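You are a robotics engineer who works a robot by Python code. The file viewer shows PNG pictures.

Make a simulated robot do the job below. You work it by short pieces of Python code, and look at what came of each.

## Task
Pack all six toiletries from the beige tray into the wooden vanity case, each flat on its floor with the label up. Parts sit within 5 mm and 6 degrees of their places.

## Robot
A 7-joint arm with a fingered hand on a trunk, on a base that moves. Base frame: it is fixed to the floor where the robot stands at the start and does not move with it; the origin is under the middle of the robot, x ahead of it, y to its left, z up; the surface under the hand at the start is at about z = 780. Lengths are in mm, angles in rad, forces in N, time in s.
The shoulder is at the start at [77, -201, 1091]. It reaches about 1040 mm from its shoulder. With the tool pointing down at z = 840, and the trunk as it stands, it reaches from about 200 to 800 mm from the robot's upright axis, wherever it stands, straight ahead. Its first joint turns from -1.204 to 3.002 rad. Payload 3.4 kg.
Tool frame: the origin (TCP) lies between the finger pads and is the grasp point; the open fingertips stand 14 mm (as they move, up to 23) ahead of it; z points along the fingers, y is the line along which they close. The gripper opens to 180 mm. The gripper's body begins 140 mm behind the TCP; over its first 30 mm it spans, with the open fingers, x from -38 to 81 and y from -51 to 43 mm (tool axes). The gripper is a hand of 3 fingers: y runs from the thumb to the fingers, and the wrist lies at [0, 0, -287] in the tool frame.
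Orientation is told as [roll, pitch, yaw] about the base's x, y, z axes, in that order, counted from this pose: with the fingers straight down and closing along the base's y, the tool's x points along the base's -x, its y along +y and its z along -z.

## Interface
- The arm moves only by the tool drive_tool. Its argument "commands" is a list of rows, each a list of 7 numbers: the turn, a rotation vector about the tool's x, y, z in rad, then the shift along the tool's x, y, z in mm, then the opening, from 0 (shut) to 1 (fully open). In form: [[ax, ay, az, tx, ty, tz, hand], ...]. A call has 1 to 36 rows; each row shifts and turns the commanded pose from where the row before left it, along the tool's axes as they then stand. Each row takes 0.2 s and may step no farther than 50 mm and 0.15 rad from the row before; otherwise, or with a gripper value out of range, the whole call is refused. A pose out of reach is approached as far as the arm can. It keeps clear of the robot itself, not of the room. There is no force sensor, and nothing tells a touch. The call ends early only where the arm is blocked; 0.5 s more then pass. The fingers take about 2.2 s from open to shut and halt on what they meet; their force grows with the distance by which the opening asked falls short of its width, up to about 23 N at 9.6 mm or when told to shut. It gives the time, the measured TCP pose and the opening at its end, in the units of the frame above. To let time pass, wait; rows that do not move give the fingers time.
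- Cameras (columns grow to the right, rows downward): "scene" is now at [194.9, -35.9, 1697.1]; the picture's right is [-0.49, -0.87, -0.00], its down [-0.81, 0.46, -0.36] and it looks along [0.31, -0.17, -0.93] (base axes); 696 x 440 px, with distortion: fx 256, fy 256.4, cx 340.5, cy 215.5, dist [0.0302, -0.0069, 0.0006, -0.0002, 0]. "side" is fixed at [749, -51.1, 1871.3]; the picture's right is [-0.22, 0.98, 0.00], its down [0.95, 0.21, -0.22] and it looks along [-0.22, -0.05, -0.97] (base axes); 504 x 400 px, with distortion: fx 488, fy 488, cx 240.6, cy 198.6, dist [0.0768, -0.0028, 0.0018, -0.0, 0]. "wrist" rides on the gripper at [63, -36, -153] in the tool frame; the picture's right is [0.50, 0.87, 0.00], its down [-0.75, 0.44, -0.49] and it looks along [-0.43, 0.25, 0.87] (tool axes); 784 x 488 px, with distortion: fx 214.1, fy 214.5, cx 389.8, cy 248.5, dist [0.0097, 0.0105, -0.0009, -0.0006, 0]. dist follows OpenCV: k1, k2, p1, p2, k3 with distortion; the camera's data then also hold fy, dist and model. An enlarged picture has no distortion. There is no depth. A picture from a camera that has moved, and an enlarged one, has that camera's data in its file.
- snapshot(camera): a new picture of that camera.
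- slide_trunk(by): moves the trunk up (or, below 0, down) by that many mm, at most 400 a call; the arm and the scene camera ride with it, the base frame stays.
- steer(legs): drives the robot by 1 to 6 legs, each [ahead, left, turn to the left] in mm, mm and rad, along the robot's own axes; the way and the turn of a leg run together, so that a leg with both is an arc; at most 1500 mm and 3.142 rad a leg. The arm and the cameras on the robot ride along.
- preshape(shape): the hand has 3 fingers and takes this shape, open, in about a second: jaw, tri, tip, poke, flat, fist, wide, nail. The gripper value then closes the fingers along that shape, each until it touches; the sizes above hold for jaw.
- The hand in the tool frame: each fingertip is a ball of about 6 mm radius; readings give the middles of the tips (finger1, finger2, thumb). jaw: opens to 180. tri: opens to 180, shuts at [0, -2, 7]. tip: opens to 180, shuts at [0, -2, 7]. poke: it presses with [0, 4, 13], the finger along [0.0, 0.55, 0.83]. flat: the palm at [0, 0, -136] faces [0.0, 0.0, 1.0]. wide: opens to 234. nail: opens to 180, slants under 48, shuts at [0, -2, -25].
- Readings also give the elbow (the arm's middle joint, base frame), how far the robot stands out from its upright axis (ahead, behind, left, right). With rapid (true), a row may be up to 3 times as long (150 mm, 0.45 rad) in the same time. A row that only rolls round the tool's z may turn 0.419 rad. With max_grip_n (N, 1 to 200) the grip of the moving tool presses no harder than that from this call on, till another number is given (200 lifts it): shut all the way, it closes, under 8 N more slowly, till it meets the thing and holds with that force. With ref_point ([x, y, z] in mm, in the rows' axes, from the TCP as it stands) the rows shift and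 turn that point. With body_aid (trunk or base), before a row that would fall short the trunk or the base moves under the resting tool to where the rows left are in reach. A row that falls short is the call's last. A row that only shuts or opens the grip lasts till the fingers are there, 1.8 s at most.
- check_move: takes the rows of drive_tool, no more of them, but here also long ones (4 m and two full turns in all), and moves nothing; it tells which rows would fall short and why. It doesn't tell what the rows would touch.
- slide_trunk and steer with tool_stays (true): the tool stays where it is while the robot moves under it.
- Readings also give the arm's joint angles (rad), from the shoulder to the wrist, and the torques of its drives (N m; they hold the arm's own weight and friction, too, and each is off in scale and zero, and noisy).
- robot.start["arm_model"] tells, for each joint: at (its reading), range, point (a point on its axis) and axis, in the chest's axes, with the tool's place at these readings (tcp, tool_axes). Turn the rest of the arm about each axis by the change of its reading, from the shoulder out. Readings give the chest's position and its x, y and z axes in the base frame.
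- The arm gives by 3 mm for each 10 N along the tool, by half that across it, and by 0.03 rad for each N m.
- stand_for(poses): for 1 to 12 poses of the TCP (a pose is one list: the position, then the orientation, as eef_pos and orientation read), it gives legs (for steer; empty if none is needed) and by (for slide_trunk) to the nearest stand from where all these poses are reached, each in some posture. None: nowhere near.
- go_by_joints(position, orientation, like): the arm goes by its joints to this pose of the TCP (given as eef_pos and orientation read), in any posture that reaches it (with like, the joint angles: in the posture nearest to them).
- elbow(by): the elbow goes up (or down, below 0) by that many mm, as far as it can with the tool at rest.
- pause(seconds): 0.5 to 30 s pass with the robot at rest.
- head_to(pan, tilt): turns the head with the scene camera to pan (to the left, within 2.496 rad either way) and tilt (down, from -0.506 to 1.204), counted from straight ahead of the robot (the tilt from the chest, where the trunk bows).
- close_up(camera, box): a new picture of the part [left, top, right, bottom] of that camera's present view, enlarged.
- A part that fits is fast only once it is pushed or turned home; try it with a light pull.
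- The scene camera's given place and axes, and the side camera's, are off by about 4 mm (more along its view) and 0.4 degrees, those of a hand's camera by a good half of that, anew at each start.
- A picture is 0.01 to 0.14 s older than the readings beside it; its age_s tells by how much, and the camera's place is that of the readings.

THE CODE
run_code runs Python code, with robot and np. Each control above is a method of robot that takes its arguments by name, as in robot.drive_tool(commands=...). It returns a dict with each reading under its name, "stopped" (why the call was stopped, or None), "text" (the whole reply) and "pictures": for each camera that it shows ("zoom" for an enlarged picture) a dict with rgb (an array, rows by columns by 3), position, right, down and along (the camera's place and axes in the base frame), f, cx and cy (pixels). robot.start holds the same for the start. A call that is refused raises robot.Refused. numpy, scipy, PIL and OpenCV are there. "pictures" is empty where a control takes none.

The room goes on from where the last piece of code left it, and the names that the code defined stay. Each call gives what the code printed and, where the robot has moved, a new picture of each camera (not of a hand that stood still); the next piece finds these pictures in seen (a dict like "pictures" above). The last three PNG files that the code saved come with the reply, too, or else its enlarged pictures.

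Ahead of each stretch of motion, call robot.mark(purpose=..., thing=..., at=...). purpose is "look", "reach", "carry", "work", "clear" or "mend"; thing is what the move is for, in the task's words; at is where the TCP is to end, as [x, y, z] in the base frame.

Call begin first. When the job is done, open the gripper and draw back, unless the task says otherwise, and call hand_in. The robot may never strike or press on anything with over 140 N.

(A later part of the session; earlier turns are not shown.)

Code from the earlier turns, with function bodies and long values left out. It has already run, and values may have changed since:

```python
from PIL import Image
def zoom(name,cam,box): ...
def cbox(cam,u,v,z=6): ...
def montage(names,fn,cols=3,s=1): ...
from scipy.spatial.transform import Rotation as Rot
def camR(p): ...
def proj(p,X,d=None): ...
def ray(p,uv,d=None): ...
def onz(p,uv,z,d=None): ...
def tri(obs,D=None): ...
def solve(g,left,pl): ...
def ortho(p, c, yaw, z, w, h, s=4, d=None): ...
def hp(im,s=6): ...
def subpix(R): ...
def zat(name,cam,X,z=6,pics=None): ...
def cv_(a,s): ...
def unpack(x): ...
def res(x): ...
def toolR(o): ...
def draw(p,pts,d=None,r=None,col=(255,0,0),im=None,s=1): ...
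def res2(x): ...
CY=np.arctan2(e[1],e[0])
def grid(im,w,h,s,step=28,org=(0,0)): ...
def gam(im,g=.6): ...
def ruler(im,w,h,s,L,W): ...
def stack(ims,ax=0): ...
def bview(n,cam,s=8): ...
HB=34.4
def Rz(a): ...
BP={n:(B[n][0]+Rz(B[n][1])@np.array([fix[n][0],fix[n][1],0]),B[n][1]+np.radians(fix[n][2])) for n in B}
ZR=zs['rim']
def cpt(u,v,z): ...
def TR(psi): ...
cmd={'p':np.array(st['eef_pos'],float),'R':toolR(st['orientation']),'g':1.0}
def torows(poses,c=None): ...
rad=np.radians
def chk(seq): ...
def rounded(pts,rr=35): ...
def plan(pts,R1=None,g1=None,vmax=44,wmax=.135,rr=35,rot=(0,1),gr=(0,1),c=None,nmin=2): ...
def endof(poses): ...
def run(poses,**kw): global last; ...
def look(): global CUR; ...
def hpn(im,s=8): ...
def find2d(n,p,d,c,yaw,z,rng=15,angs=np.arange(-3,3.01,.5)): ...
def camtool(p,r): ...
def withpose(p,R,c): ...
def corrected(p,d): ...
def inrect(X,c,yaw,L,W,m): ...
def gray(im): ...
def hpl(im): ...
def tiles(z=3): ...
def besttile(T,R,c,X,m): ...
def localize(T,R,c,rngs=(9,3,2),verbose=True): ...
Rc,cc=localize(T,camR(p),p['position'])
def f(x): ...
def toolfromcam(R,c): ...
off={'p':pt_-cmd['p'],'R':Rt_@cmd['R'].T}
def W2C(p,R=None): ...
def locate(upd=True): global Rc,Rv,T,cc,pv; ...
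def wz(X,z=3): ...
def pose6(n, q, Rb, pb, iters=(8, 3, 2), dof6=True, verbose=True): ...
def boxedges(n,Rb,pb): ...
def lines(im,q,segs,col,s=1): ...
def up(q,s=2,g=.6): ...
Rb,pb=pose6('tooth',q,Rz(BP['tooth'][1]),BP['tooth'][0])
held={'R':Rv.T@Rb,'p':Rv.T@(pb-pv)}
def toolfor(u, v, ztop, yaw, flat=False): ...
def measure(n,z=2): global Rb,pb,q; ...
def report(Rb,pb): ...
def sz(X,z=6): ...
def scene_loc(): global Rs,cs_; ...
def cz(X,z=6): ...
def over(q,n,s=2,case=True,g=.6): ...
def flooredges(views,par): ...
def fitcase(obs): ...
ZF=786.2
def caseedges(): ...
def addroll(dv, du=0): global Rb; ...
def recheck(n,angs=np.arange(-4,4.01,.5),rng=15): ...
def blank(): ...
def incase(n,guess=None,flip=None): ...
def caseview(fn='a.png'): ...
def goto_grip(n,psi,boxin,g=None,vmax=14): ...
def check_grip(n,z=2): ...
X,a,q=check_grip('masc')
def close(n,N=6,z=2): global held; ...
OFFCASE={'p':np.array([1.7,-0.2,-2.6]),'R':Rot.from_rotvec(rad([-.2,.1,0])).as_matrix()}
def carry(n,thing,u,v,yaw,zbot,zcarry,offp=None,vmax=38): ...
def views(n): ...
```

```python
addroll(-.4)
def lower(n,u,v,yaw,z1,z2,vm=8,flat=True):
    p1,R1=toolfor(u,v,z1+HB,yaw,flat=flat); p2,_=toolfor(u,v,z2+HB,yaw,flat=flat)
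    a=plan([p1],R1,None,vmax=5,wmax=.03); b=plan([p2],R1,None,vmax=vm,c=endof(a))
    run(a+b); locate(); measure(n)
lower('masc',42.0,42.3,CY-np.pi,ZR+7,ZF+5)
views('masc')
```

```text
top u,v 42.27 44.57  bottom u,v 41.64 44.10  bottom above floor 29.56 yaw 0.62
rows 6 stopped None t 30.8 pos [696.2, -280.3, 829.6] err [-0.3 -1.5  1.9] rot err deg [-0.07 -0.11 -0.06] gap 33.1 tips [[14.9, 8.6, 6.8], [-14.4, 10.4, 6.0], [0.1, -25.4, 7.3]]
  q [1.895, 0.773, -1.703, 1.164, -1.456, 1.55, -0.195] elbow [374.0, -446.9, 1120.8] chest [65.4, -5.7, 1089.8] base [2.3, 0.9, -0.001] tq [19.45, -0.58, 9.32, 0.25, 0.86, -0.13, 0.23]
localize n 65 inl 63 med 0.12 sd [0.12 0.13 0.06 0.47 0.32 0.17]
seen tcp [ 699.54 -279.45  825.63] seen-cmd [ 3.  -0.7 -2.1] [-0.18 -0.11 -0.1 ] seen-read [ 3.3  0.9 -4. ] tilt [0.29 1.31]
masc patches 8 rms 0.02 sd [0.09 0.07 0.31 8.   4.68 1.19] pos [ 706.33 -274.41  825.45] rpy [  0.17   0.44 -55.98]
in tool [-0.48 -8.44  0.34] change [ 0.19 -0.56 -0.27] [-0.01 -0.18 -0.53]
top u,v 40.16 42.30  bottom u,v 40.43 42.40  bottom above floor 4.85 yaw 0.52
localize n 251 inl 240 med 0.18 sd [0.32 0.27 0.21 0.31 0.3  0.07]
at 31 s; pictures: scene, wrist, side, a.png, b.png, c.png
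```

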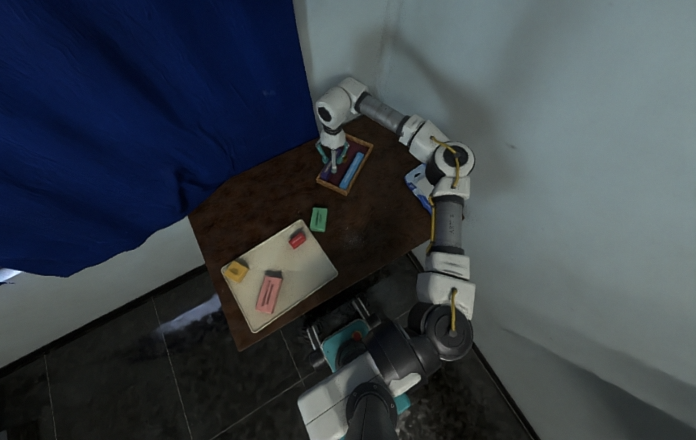

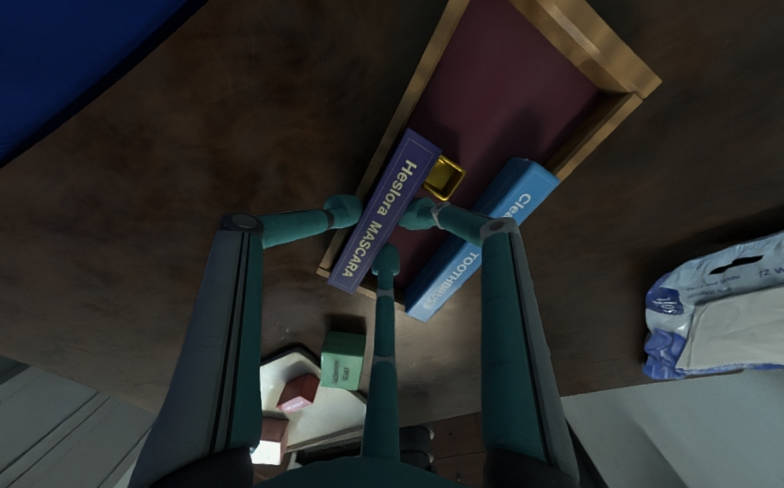

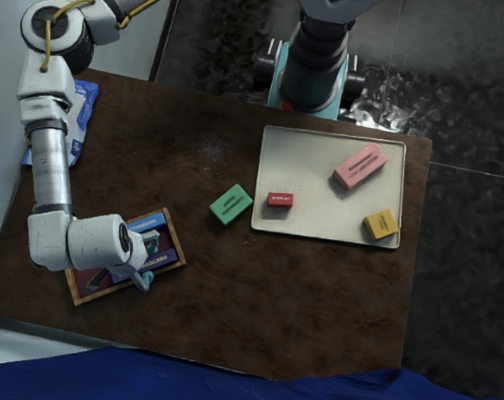

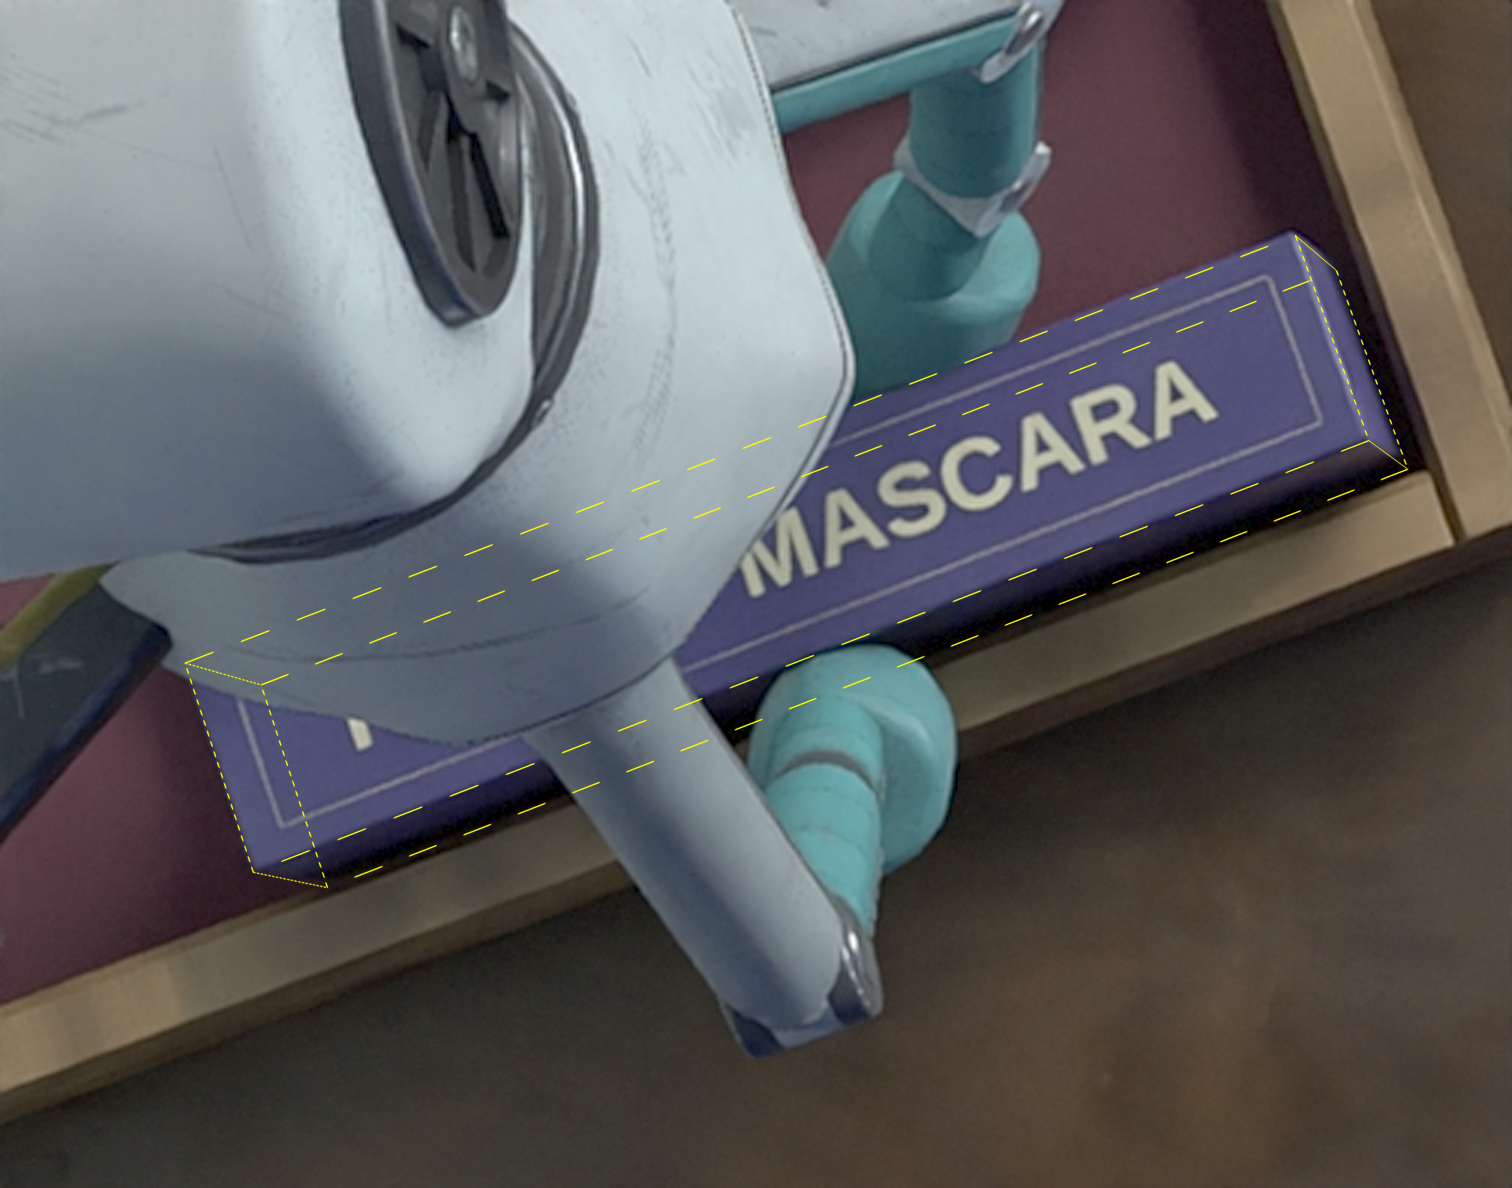

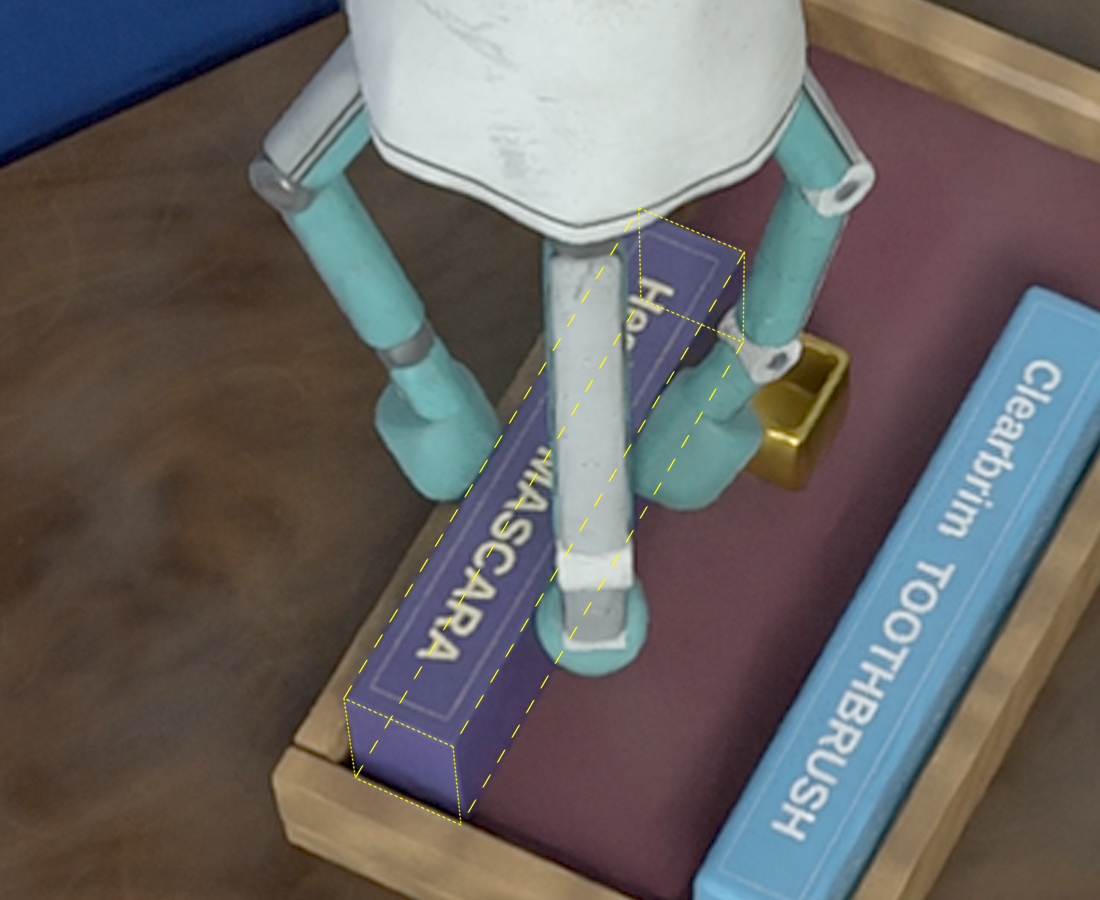

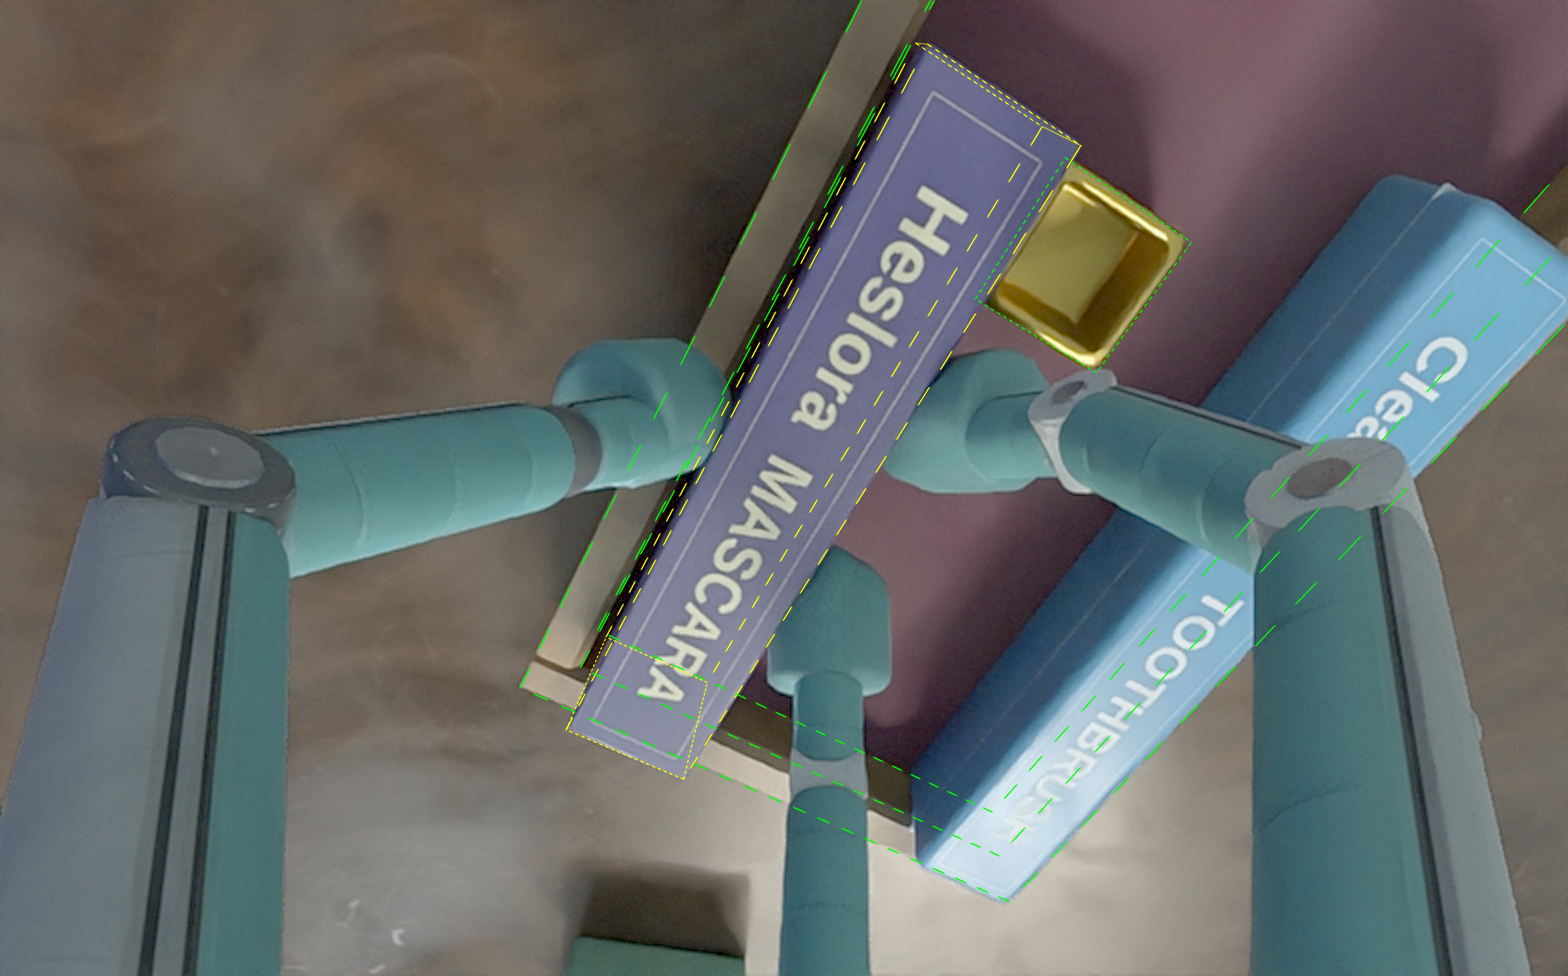

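```python
p2,R2=toolfor(42.9,43.2,ZF+HB+0.0,CY-np.pi-rad(.1),flat=True)
r=run([(p2+[0,0,3],R2,0),(p2,R2,0),(p2,R2,0)])
locate(); measure('masc'); X,a,mx=recheck('eye'); blank()
```

```text
rows 3 stopped None t 31.6 pos [696.8, -276.4, 825.7] err [ 1.1 -0.5  2.8] rot err deg [-0.26 -0.16  0.05] gap 33.1 tips [[16.3, 9.2, 5.9], [-14.4, 10.4, 6.0], [0.1, -25.4, 7.3]]
  q [1.892, 0.768, -1.707, 1.18, -1.468, 1.543, -0.169] elbow [377.6, -446.8, 1116.4] chest [65.4, -5.7, 1089.8] base [2.3, 0.9, -0.001] tq [18.99, -0.75, 9.55, -0.09, 1.02, -0.03, 0.29]
localize n 59 inl 58 med 0.14 sd [0.13 0.14 0.06 0.52 0.35 0.18]
seen tcp [ 698.52 -275.8   820.66] seen-cmd [ 2.8  0.1 -2.2] [-0.38 -0.17  0.03] seen-read [ 1.7  0.6 -5. ] tilt [0.47 0.66]
masc patches 8 rms 0.02 sd [0.09 0.06 0.3  8.   4.51 1.18] pos [ 705.41 -270.97  820.52] rpy [-5.000e-02 -1.400e-01 -5.653e+01]
in tool [-0.32 -8.41  0.25] change [ 0.15  0.02 -0.08] [ 0.   -0.05  0.07]
top u,v 43.54 43.44  bottom u,v 43.45 43.41  bottom above floor -0.08 yaw -0.03
recheck eye 0.98 [-0.1 -0.   0. ] -0.05
at 32 s; pictures: scene, wrist, side
```

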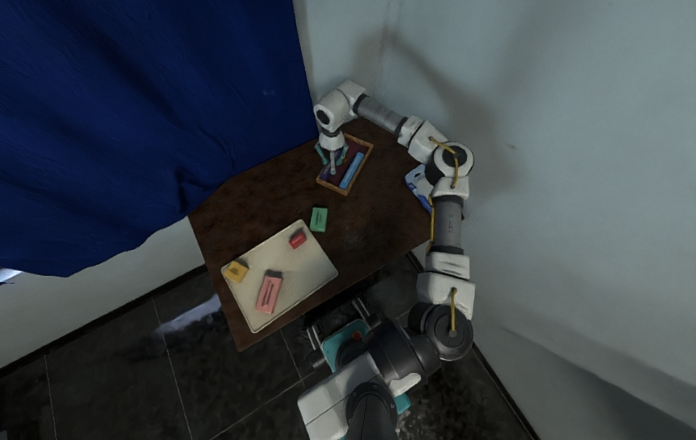

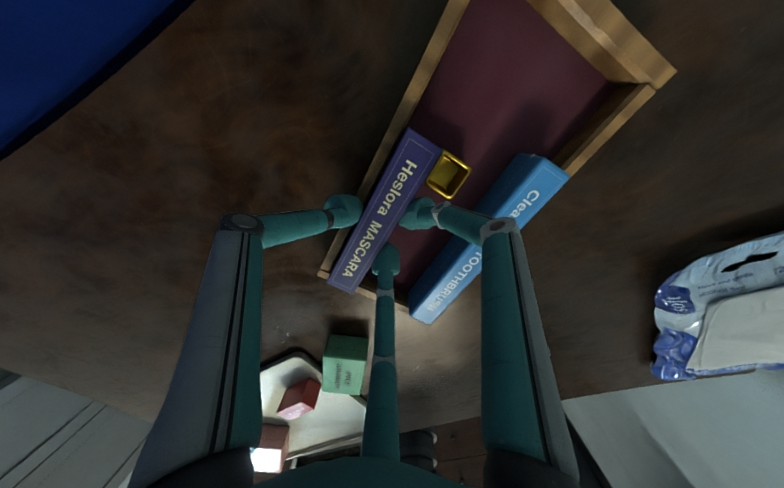

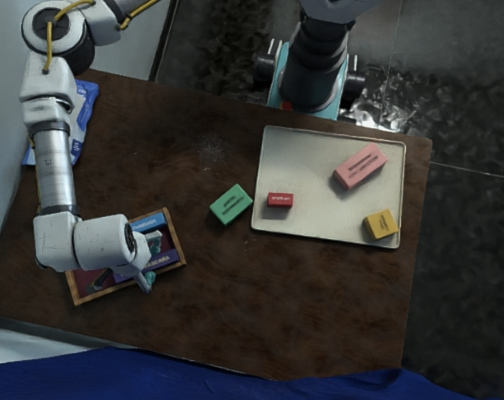

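```python
def leave(thing,gs,lift=1.5):
    robot.mark(purpose='clear',thing=thing,at=[float(a) for a in cmd['p']+[0,0,45]])
    p0,R0=cmd['p'].copy(),cmd['R'].copy()
    return run([(p0+[0,0,lift*(i==len(gs)-1)],R0,g) for i,g in enumerate(gs)])
def hover(n,thing,psi,boxin,g,offp,h=40,ztr=885):
    R1=TR(psi); off['p']=np.array(offp,float); off['R']=Rot.from_rotvec(rad([-.15,-.05,0])).as_matrix()
    pC,RC=W2C(BP[n][0]-R1@np.array(boxin,float)+[0,0,h],R1); p0=cmd['p'].copy()
    robot.mark(purpose='reach',thing=thing,at=[float(a) for a in pC-[0,0,h]])
    run(plan([np.r_[p0[:2],ztr],np.r_[pC[:2],ztr],pC],RC,g,vmax=44,rr=40,rot=(.12,.9),gr=(.15,.7)))
    return check_grip(n)
leave('mascara box',[.2,.25,.29])
X,a,q=hover('eye','eye shadow box',BP['eye'][1],(0,-11.3,2),.61,[1.5,3,-2.8])
incase('tooth'); incase('masc'); caseview()
```

```text
rows 3 stopped None t 33.2 pos [696.3, -275.7, 825.8] err [0.6 0.2 1.4] rot err deg [-0.26 -0.16  0.05] gap 51.2 tips [[27.4, 16.9, 6.7], [-27.9, 15.8, 7.9], [0.0, -32.6, 6.5]]
  q [1.892, 0.77, -1.707, 1.178, -1.466, 1.545, -0.171] elbow [377.6, -446.8, 1116.4] chest [65.2, -5.7, 1089.8] base [2.3, 0.9, -0.001] tq [20.48, -0.82, 9.74, -0.7, 1.0, 0.09, 0.13]
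rows 17 stopped None t 37.1 pos [369.1, 132.1, 858.0] err [0.5 0.5 0.9] rot err deg [ 0.02 -0.12 -0.27] gap 109.5 tips [[52.8, 30.3, 7.5], [-52.7, 29.8, 7.0], [0.0, -60.5, 6.4]]
  q [2.009, 0.106, -1.641, 1.852, -1.356, 1.466, 0.876] elbow [453.3, -210.6, 1179.2] chest [62.2, -2.4, 1090.4] base [2.3, 0.8, -0.001] tq [15.25, 1.13, 9.36, -1.32, 0.84, -0.05, 0.32]
localize n 18 inl 17 med 0.18 sd [1.37 0.87 1.15 3.29 2.73 2.86]
seen tcp [369.88 134.99 853.55] seen-cmd [ 1.3  3.4 -3.5] [-0.09  0.05 -0.38] seen-read [ 0.8  2.9 -4.5] tilt [-0.1   0.06]
moved [ 0.44 -0.57  0.  ] match 0.95 in tool [  1.13 -11.05  41.25] yaw in tool 0.24
in case tooth match 0.96 u,v 28.93 -42.64  off nominal 0.78 -0.41 yaw 0.29
in case masc match 0.99 u,v 43.50 42.75  off nominal 1.28 0.53 yaw 0.14
at 37 s; pictures: scene, wrist, side, a.png
```

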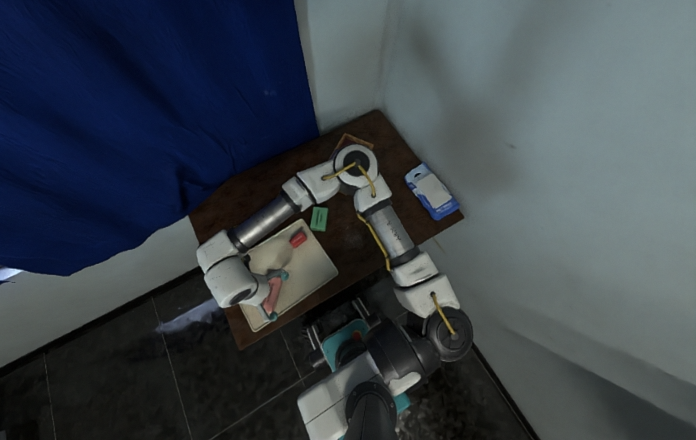

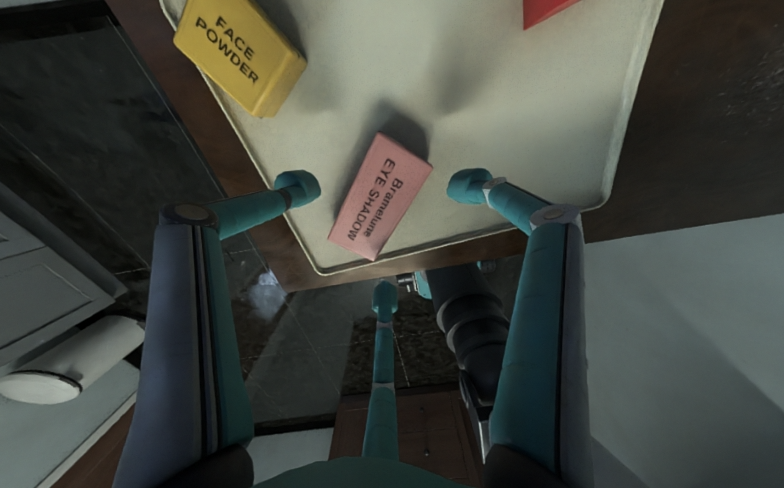

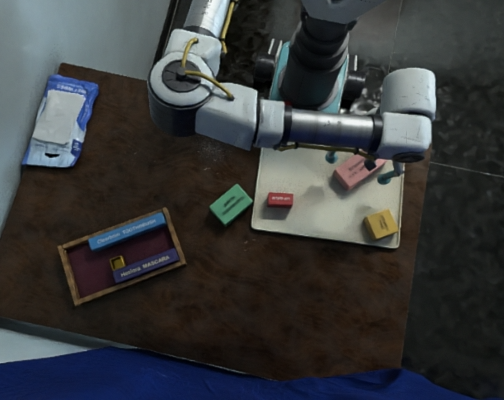

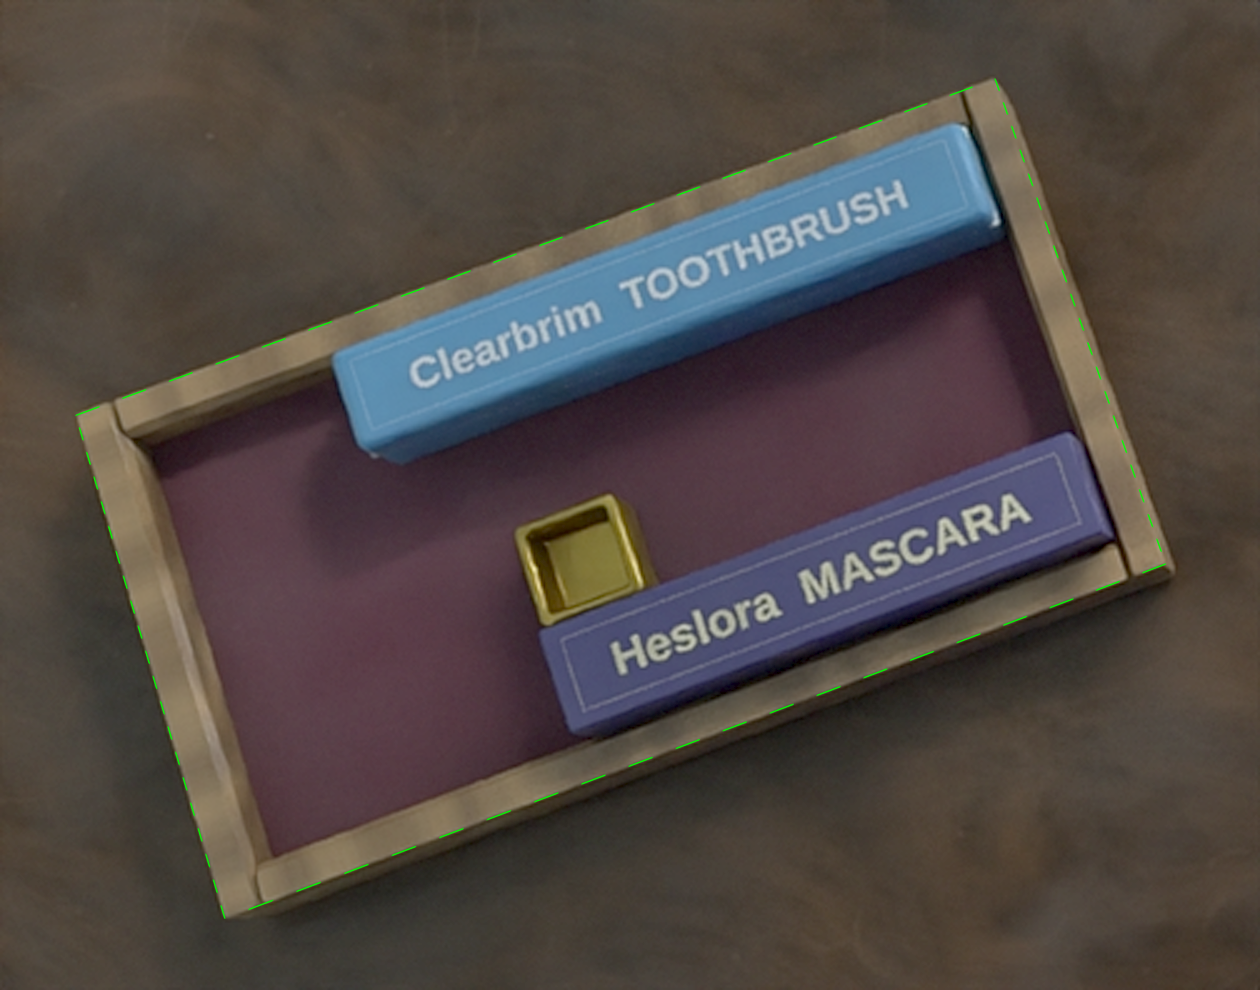

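```python
def bylabel(n,z=2.5):
    # anchor the hand's place on the label of the standing box
    global pv,cc
    q=wz(BP[n][0],z); Rb_,pb_=pose6(n,q,Rz(BP[n][1]),BP[n][0])
    d=BP[n][0]-pb_; print('label anchor',d.round(2),'box in tool',(Rv.T@(pb_-pv)).round(2),'yaw in tool',round((np.degrees(np.arctan2(Rb_[1,0],Rb_[0,0])-np.arctan2(-Rv[1,0],-Rv[0,0]))+45)%90-45,2))
    if np.linalg.norm(d)<4: pv=pv+d; cc=cc+d; off['p']=pv-cmd['p']
    return d
d=bylabel('eye'); assert np.linalg.norm(d)<4
goto_grip('eye',BP['eye'][1],(0,-11.3,1.7))
X,a,q=check_grip('eye'); bylabel('eye'); blank()
```

```text
eye patches 11 rms 0.04 sd [0.09 0.04 0.32 7.34 5.42 1.35] pos [378.   142.49 812.55] rpy [-1.2000e-01 -2.0000e-01  1.3878e+02]
label anchor [-0.47  0.65 -0.26] box in tool [  1.21 -11.01  40.99] yaw in tool 0.24
rows 6 stopped None t 38.8 pos [369.4, 130.3, 818.2] err [ 0.1 -0.3  0.4] rot err deg [-0.04  0.01 -0.19] gap 109.5 tips [[52.8, 30.3, 7.5], [-52.7, 29.8, 7.0], [0.0, -60.5, 6.4]]
  q [1.955, 0.103, -1.691, 1.866, -1.424, 1.422, 0.883] elbow [456.5, -209.4, 1156.2] chest [62.2, -2.5, 1090.5] base [2.3, 0.9, -0.001] tq [15.8, 1.03, 9.55, -0.62, 0.81, -0.02, 0.2]
localize n 3 inl 3 med 0.11 sd [ 4.83  4.37  4.9  10.71 15.47 15.18]
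seen tcp [368.56 134.05 814.37] seen-cmd [-0.7  3.4 -3.4] [-0.06 -0.07 -0.1 ] seen-read [-0.8  3.7 -3.8] tilt [0.12 0.02]
moved [-0.55 -0.19  0.  ] match 0.95 in tool [  0.55 -12.23   2.1 ] yaw in tool -0.33
eye patches 11 rms 0.06 sd [0.11 0.05 0.3  7.05 5.03 1.37] pos [376.91 142.96 812.19] rpy [-1.1000e-01 -1.3000e-01  1.3898e+02]
label anchor [0.62 0.18 0.1 ] box in tool [  0.49 -12.19   2.19] yaw in tool -0.22
at 39 s; pictures: scene, wrist, side
```

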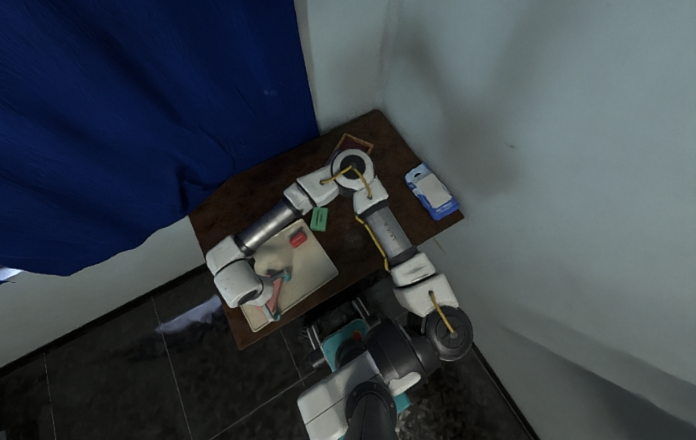

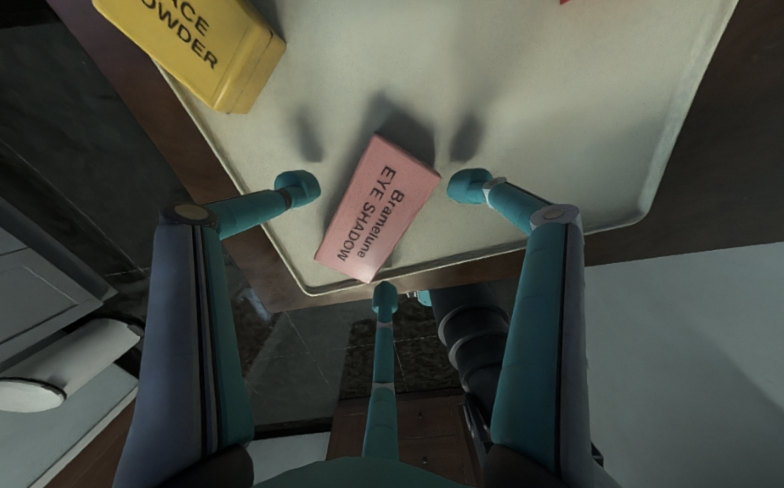

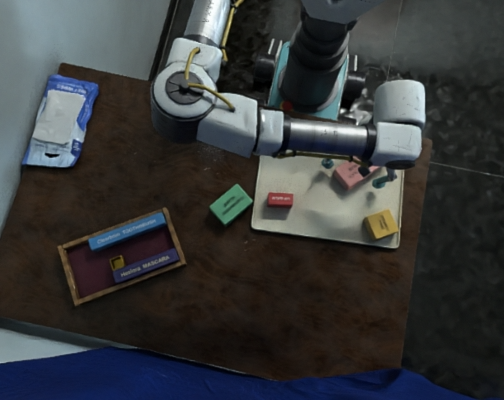

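```python
def close(n,N=6,z=2.5):
    global held
    p0,R0=cmd['p'].copy(),cmd['R'].copy()
    run([(p0,R0,0.0),(p0,R0,0.0)],max_grip_n=N)
    look(); held={'R':Rv.T@Rz(BP[n][1]),'p':Rv.T@(BP[n][0]-pv)}; measure(n,z)
close('eye',7)
Image.fromarray(over(q,'eye',2,False,.7)).save('a.png')
```

```text
rows 2 stopped None t 41.1 pos [369.4, 130.2, 818.1] err [ 0.1 -0.4  0.3] rot err deg [-0.04  0.01 -0.19] gap 71.4 tips [[32.5, 20.5, 7.3], [-35.9, 20.9, 6.8], [0.3, -44.6, 7.7]]
  q [1.955, 0.103, -1.691, 1.866, -1.424, 1.422, 0.883] elbow [456.5, -209.4, 1156.2] chest [62.2, -2.7, 1090.4] base [2.3, 0.9, -0.001] tq [16.36, 0.59, 9.94, -1.34, 0.85, -0.17, 0.2]
eye patches 11 rms 0.16 sd [0.13 0.07 0.38 7.23 6.13 1.48] pos [377.47 143.86 812.29] rpy [ -0.14  -0.23 139.19]
in tool [ -0.02 -12.7    2.2 ] change [-0.52 -0.51  0.  ] [ 0.14 -0.23 -0.27]
top u,v 570.46 -1.09  bottom u,v 570.62 -1.05  bottom above floor -8.31 yaw 15.69
at 41 s; pictures: scene, wrist, side, a.png
```

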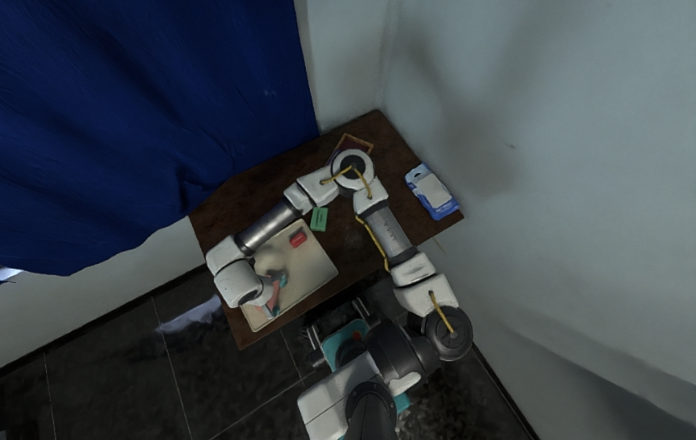

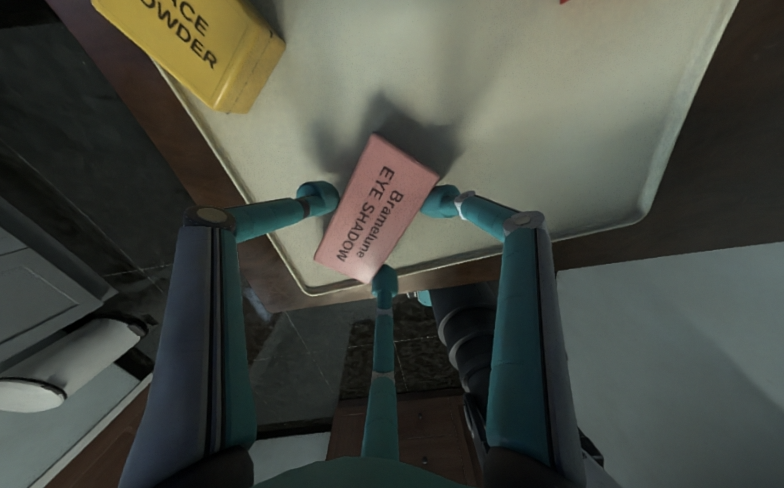

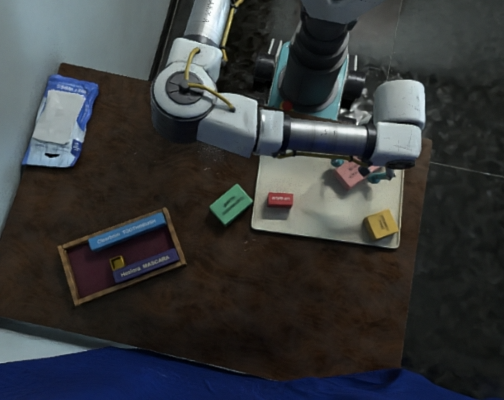

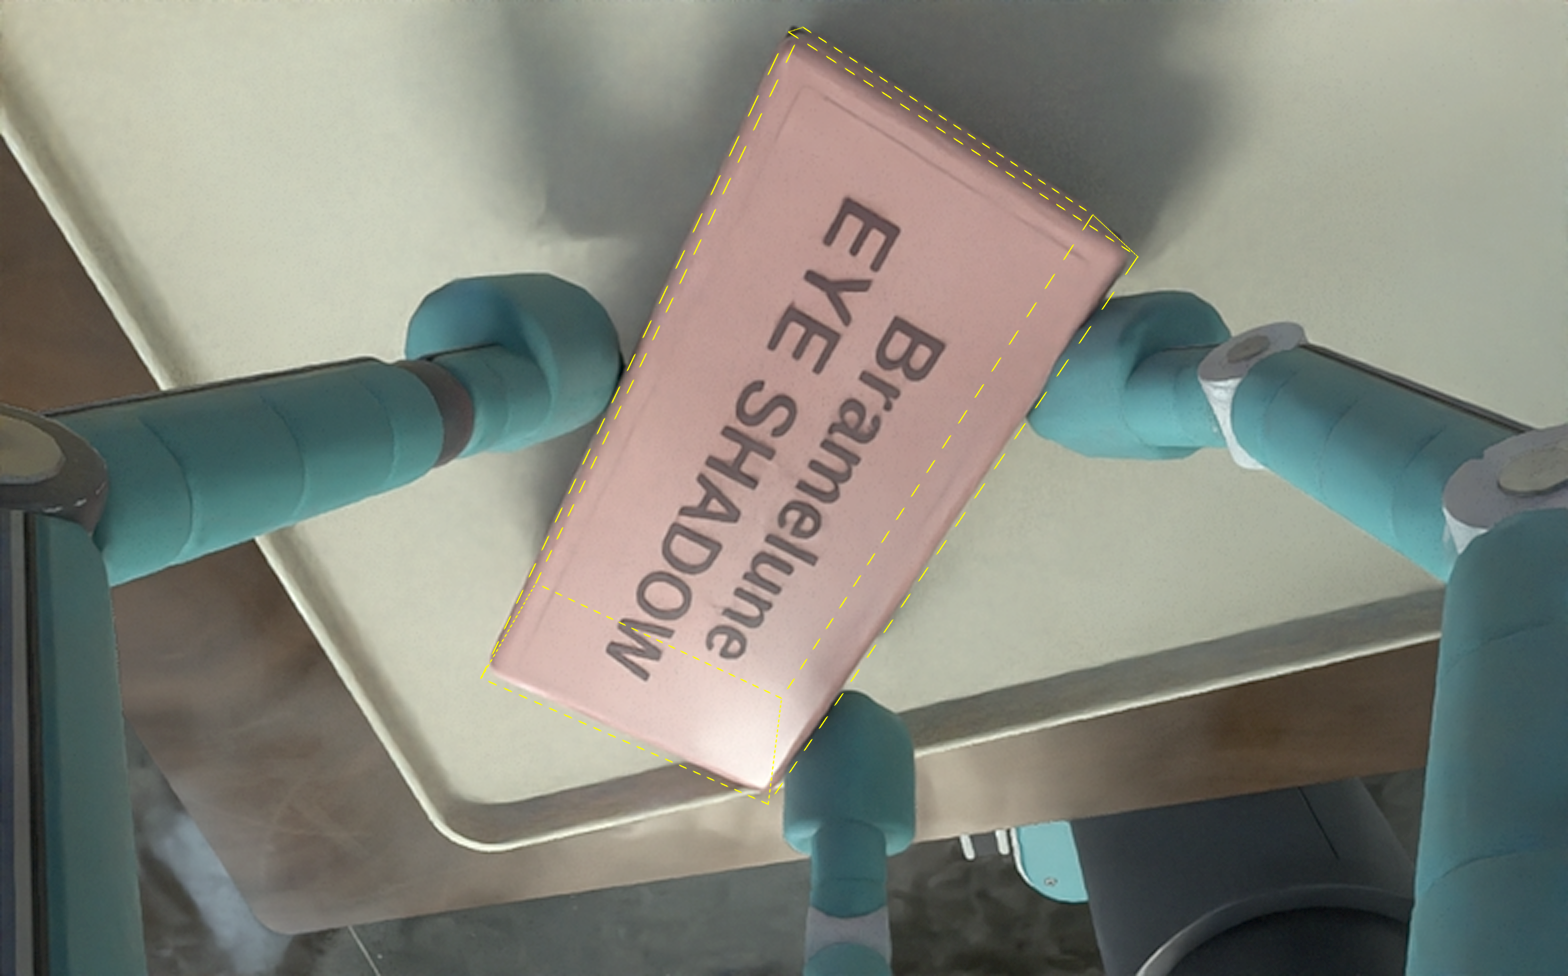

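```python
carry('eye','eye shadow box',56.2,0,CY,ZF+HB+6,846,offp=[2.3,.3,-2.2],vmax=36)
views('eye')
```

```text
rows 19 stopped None t 45.4 pos [650.7, -291.7, 869.5] err [1.4 0.  4.1] rot err deg [-0.17 -0.15  0.13] gap 67.5 tips [[29.0, 17.8, 6.6], [-30.2, 17.6, 6.5], [-0.3, -44.8, 7.3]]
  q [1.984, 0.883, -1.709, 1.36, -1.454, 1.62, -0.117] elbow [341.0, -478.8, 1134.8] chest [65.1, -6.3, 1088.1] base [2.3, 0.9, -0.001] tq [18.55, -1.65, 10.42, -0.4, 0.9, -0.12, 0.22]
localize n 79 inl 71 med 0.16 sd [0.13 0.14 0.05 0.46 0.31 0.17]
seen tcp [ 651.52 -292.15  864.27] seen-cmd [ 2.2 -0.4 -1.1] [-0.26 -0.18  0.12] seen-read [ 0.8 -0.4 -5.2] tilt [ 0.28 -0.06]
eye patches 12 rms 0.41 sd [0.12 0.11 0.42 6.41 5.98 1.26] pos [ 662.71 -283.07  862.08] rpy [ -0.27   0.19 122.37]
in tool [ -1.37 -14.34   2.23] change [-1.34 -1.63  0.04] [0.01 0.3  1.24]
top u,v 57.01 1.14  bottom u,v 56.89 1.30  bottom above floor 41.48 yaw -1.13
localize n 256 inl 246 med 0.17 sd [0.32 0.26 0.21 0.31 0.29 0.07]
at 45 s; pictures: scene, wrist, side, a.png, b.png, c.png
```

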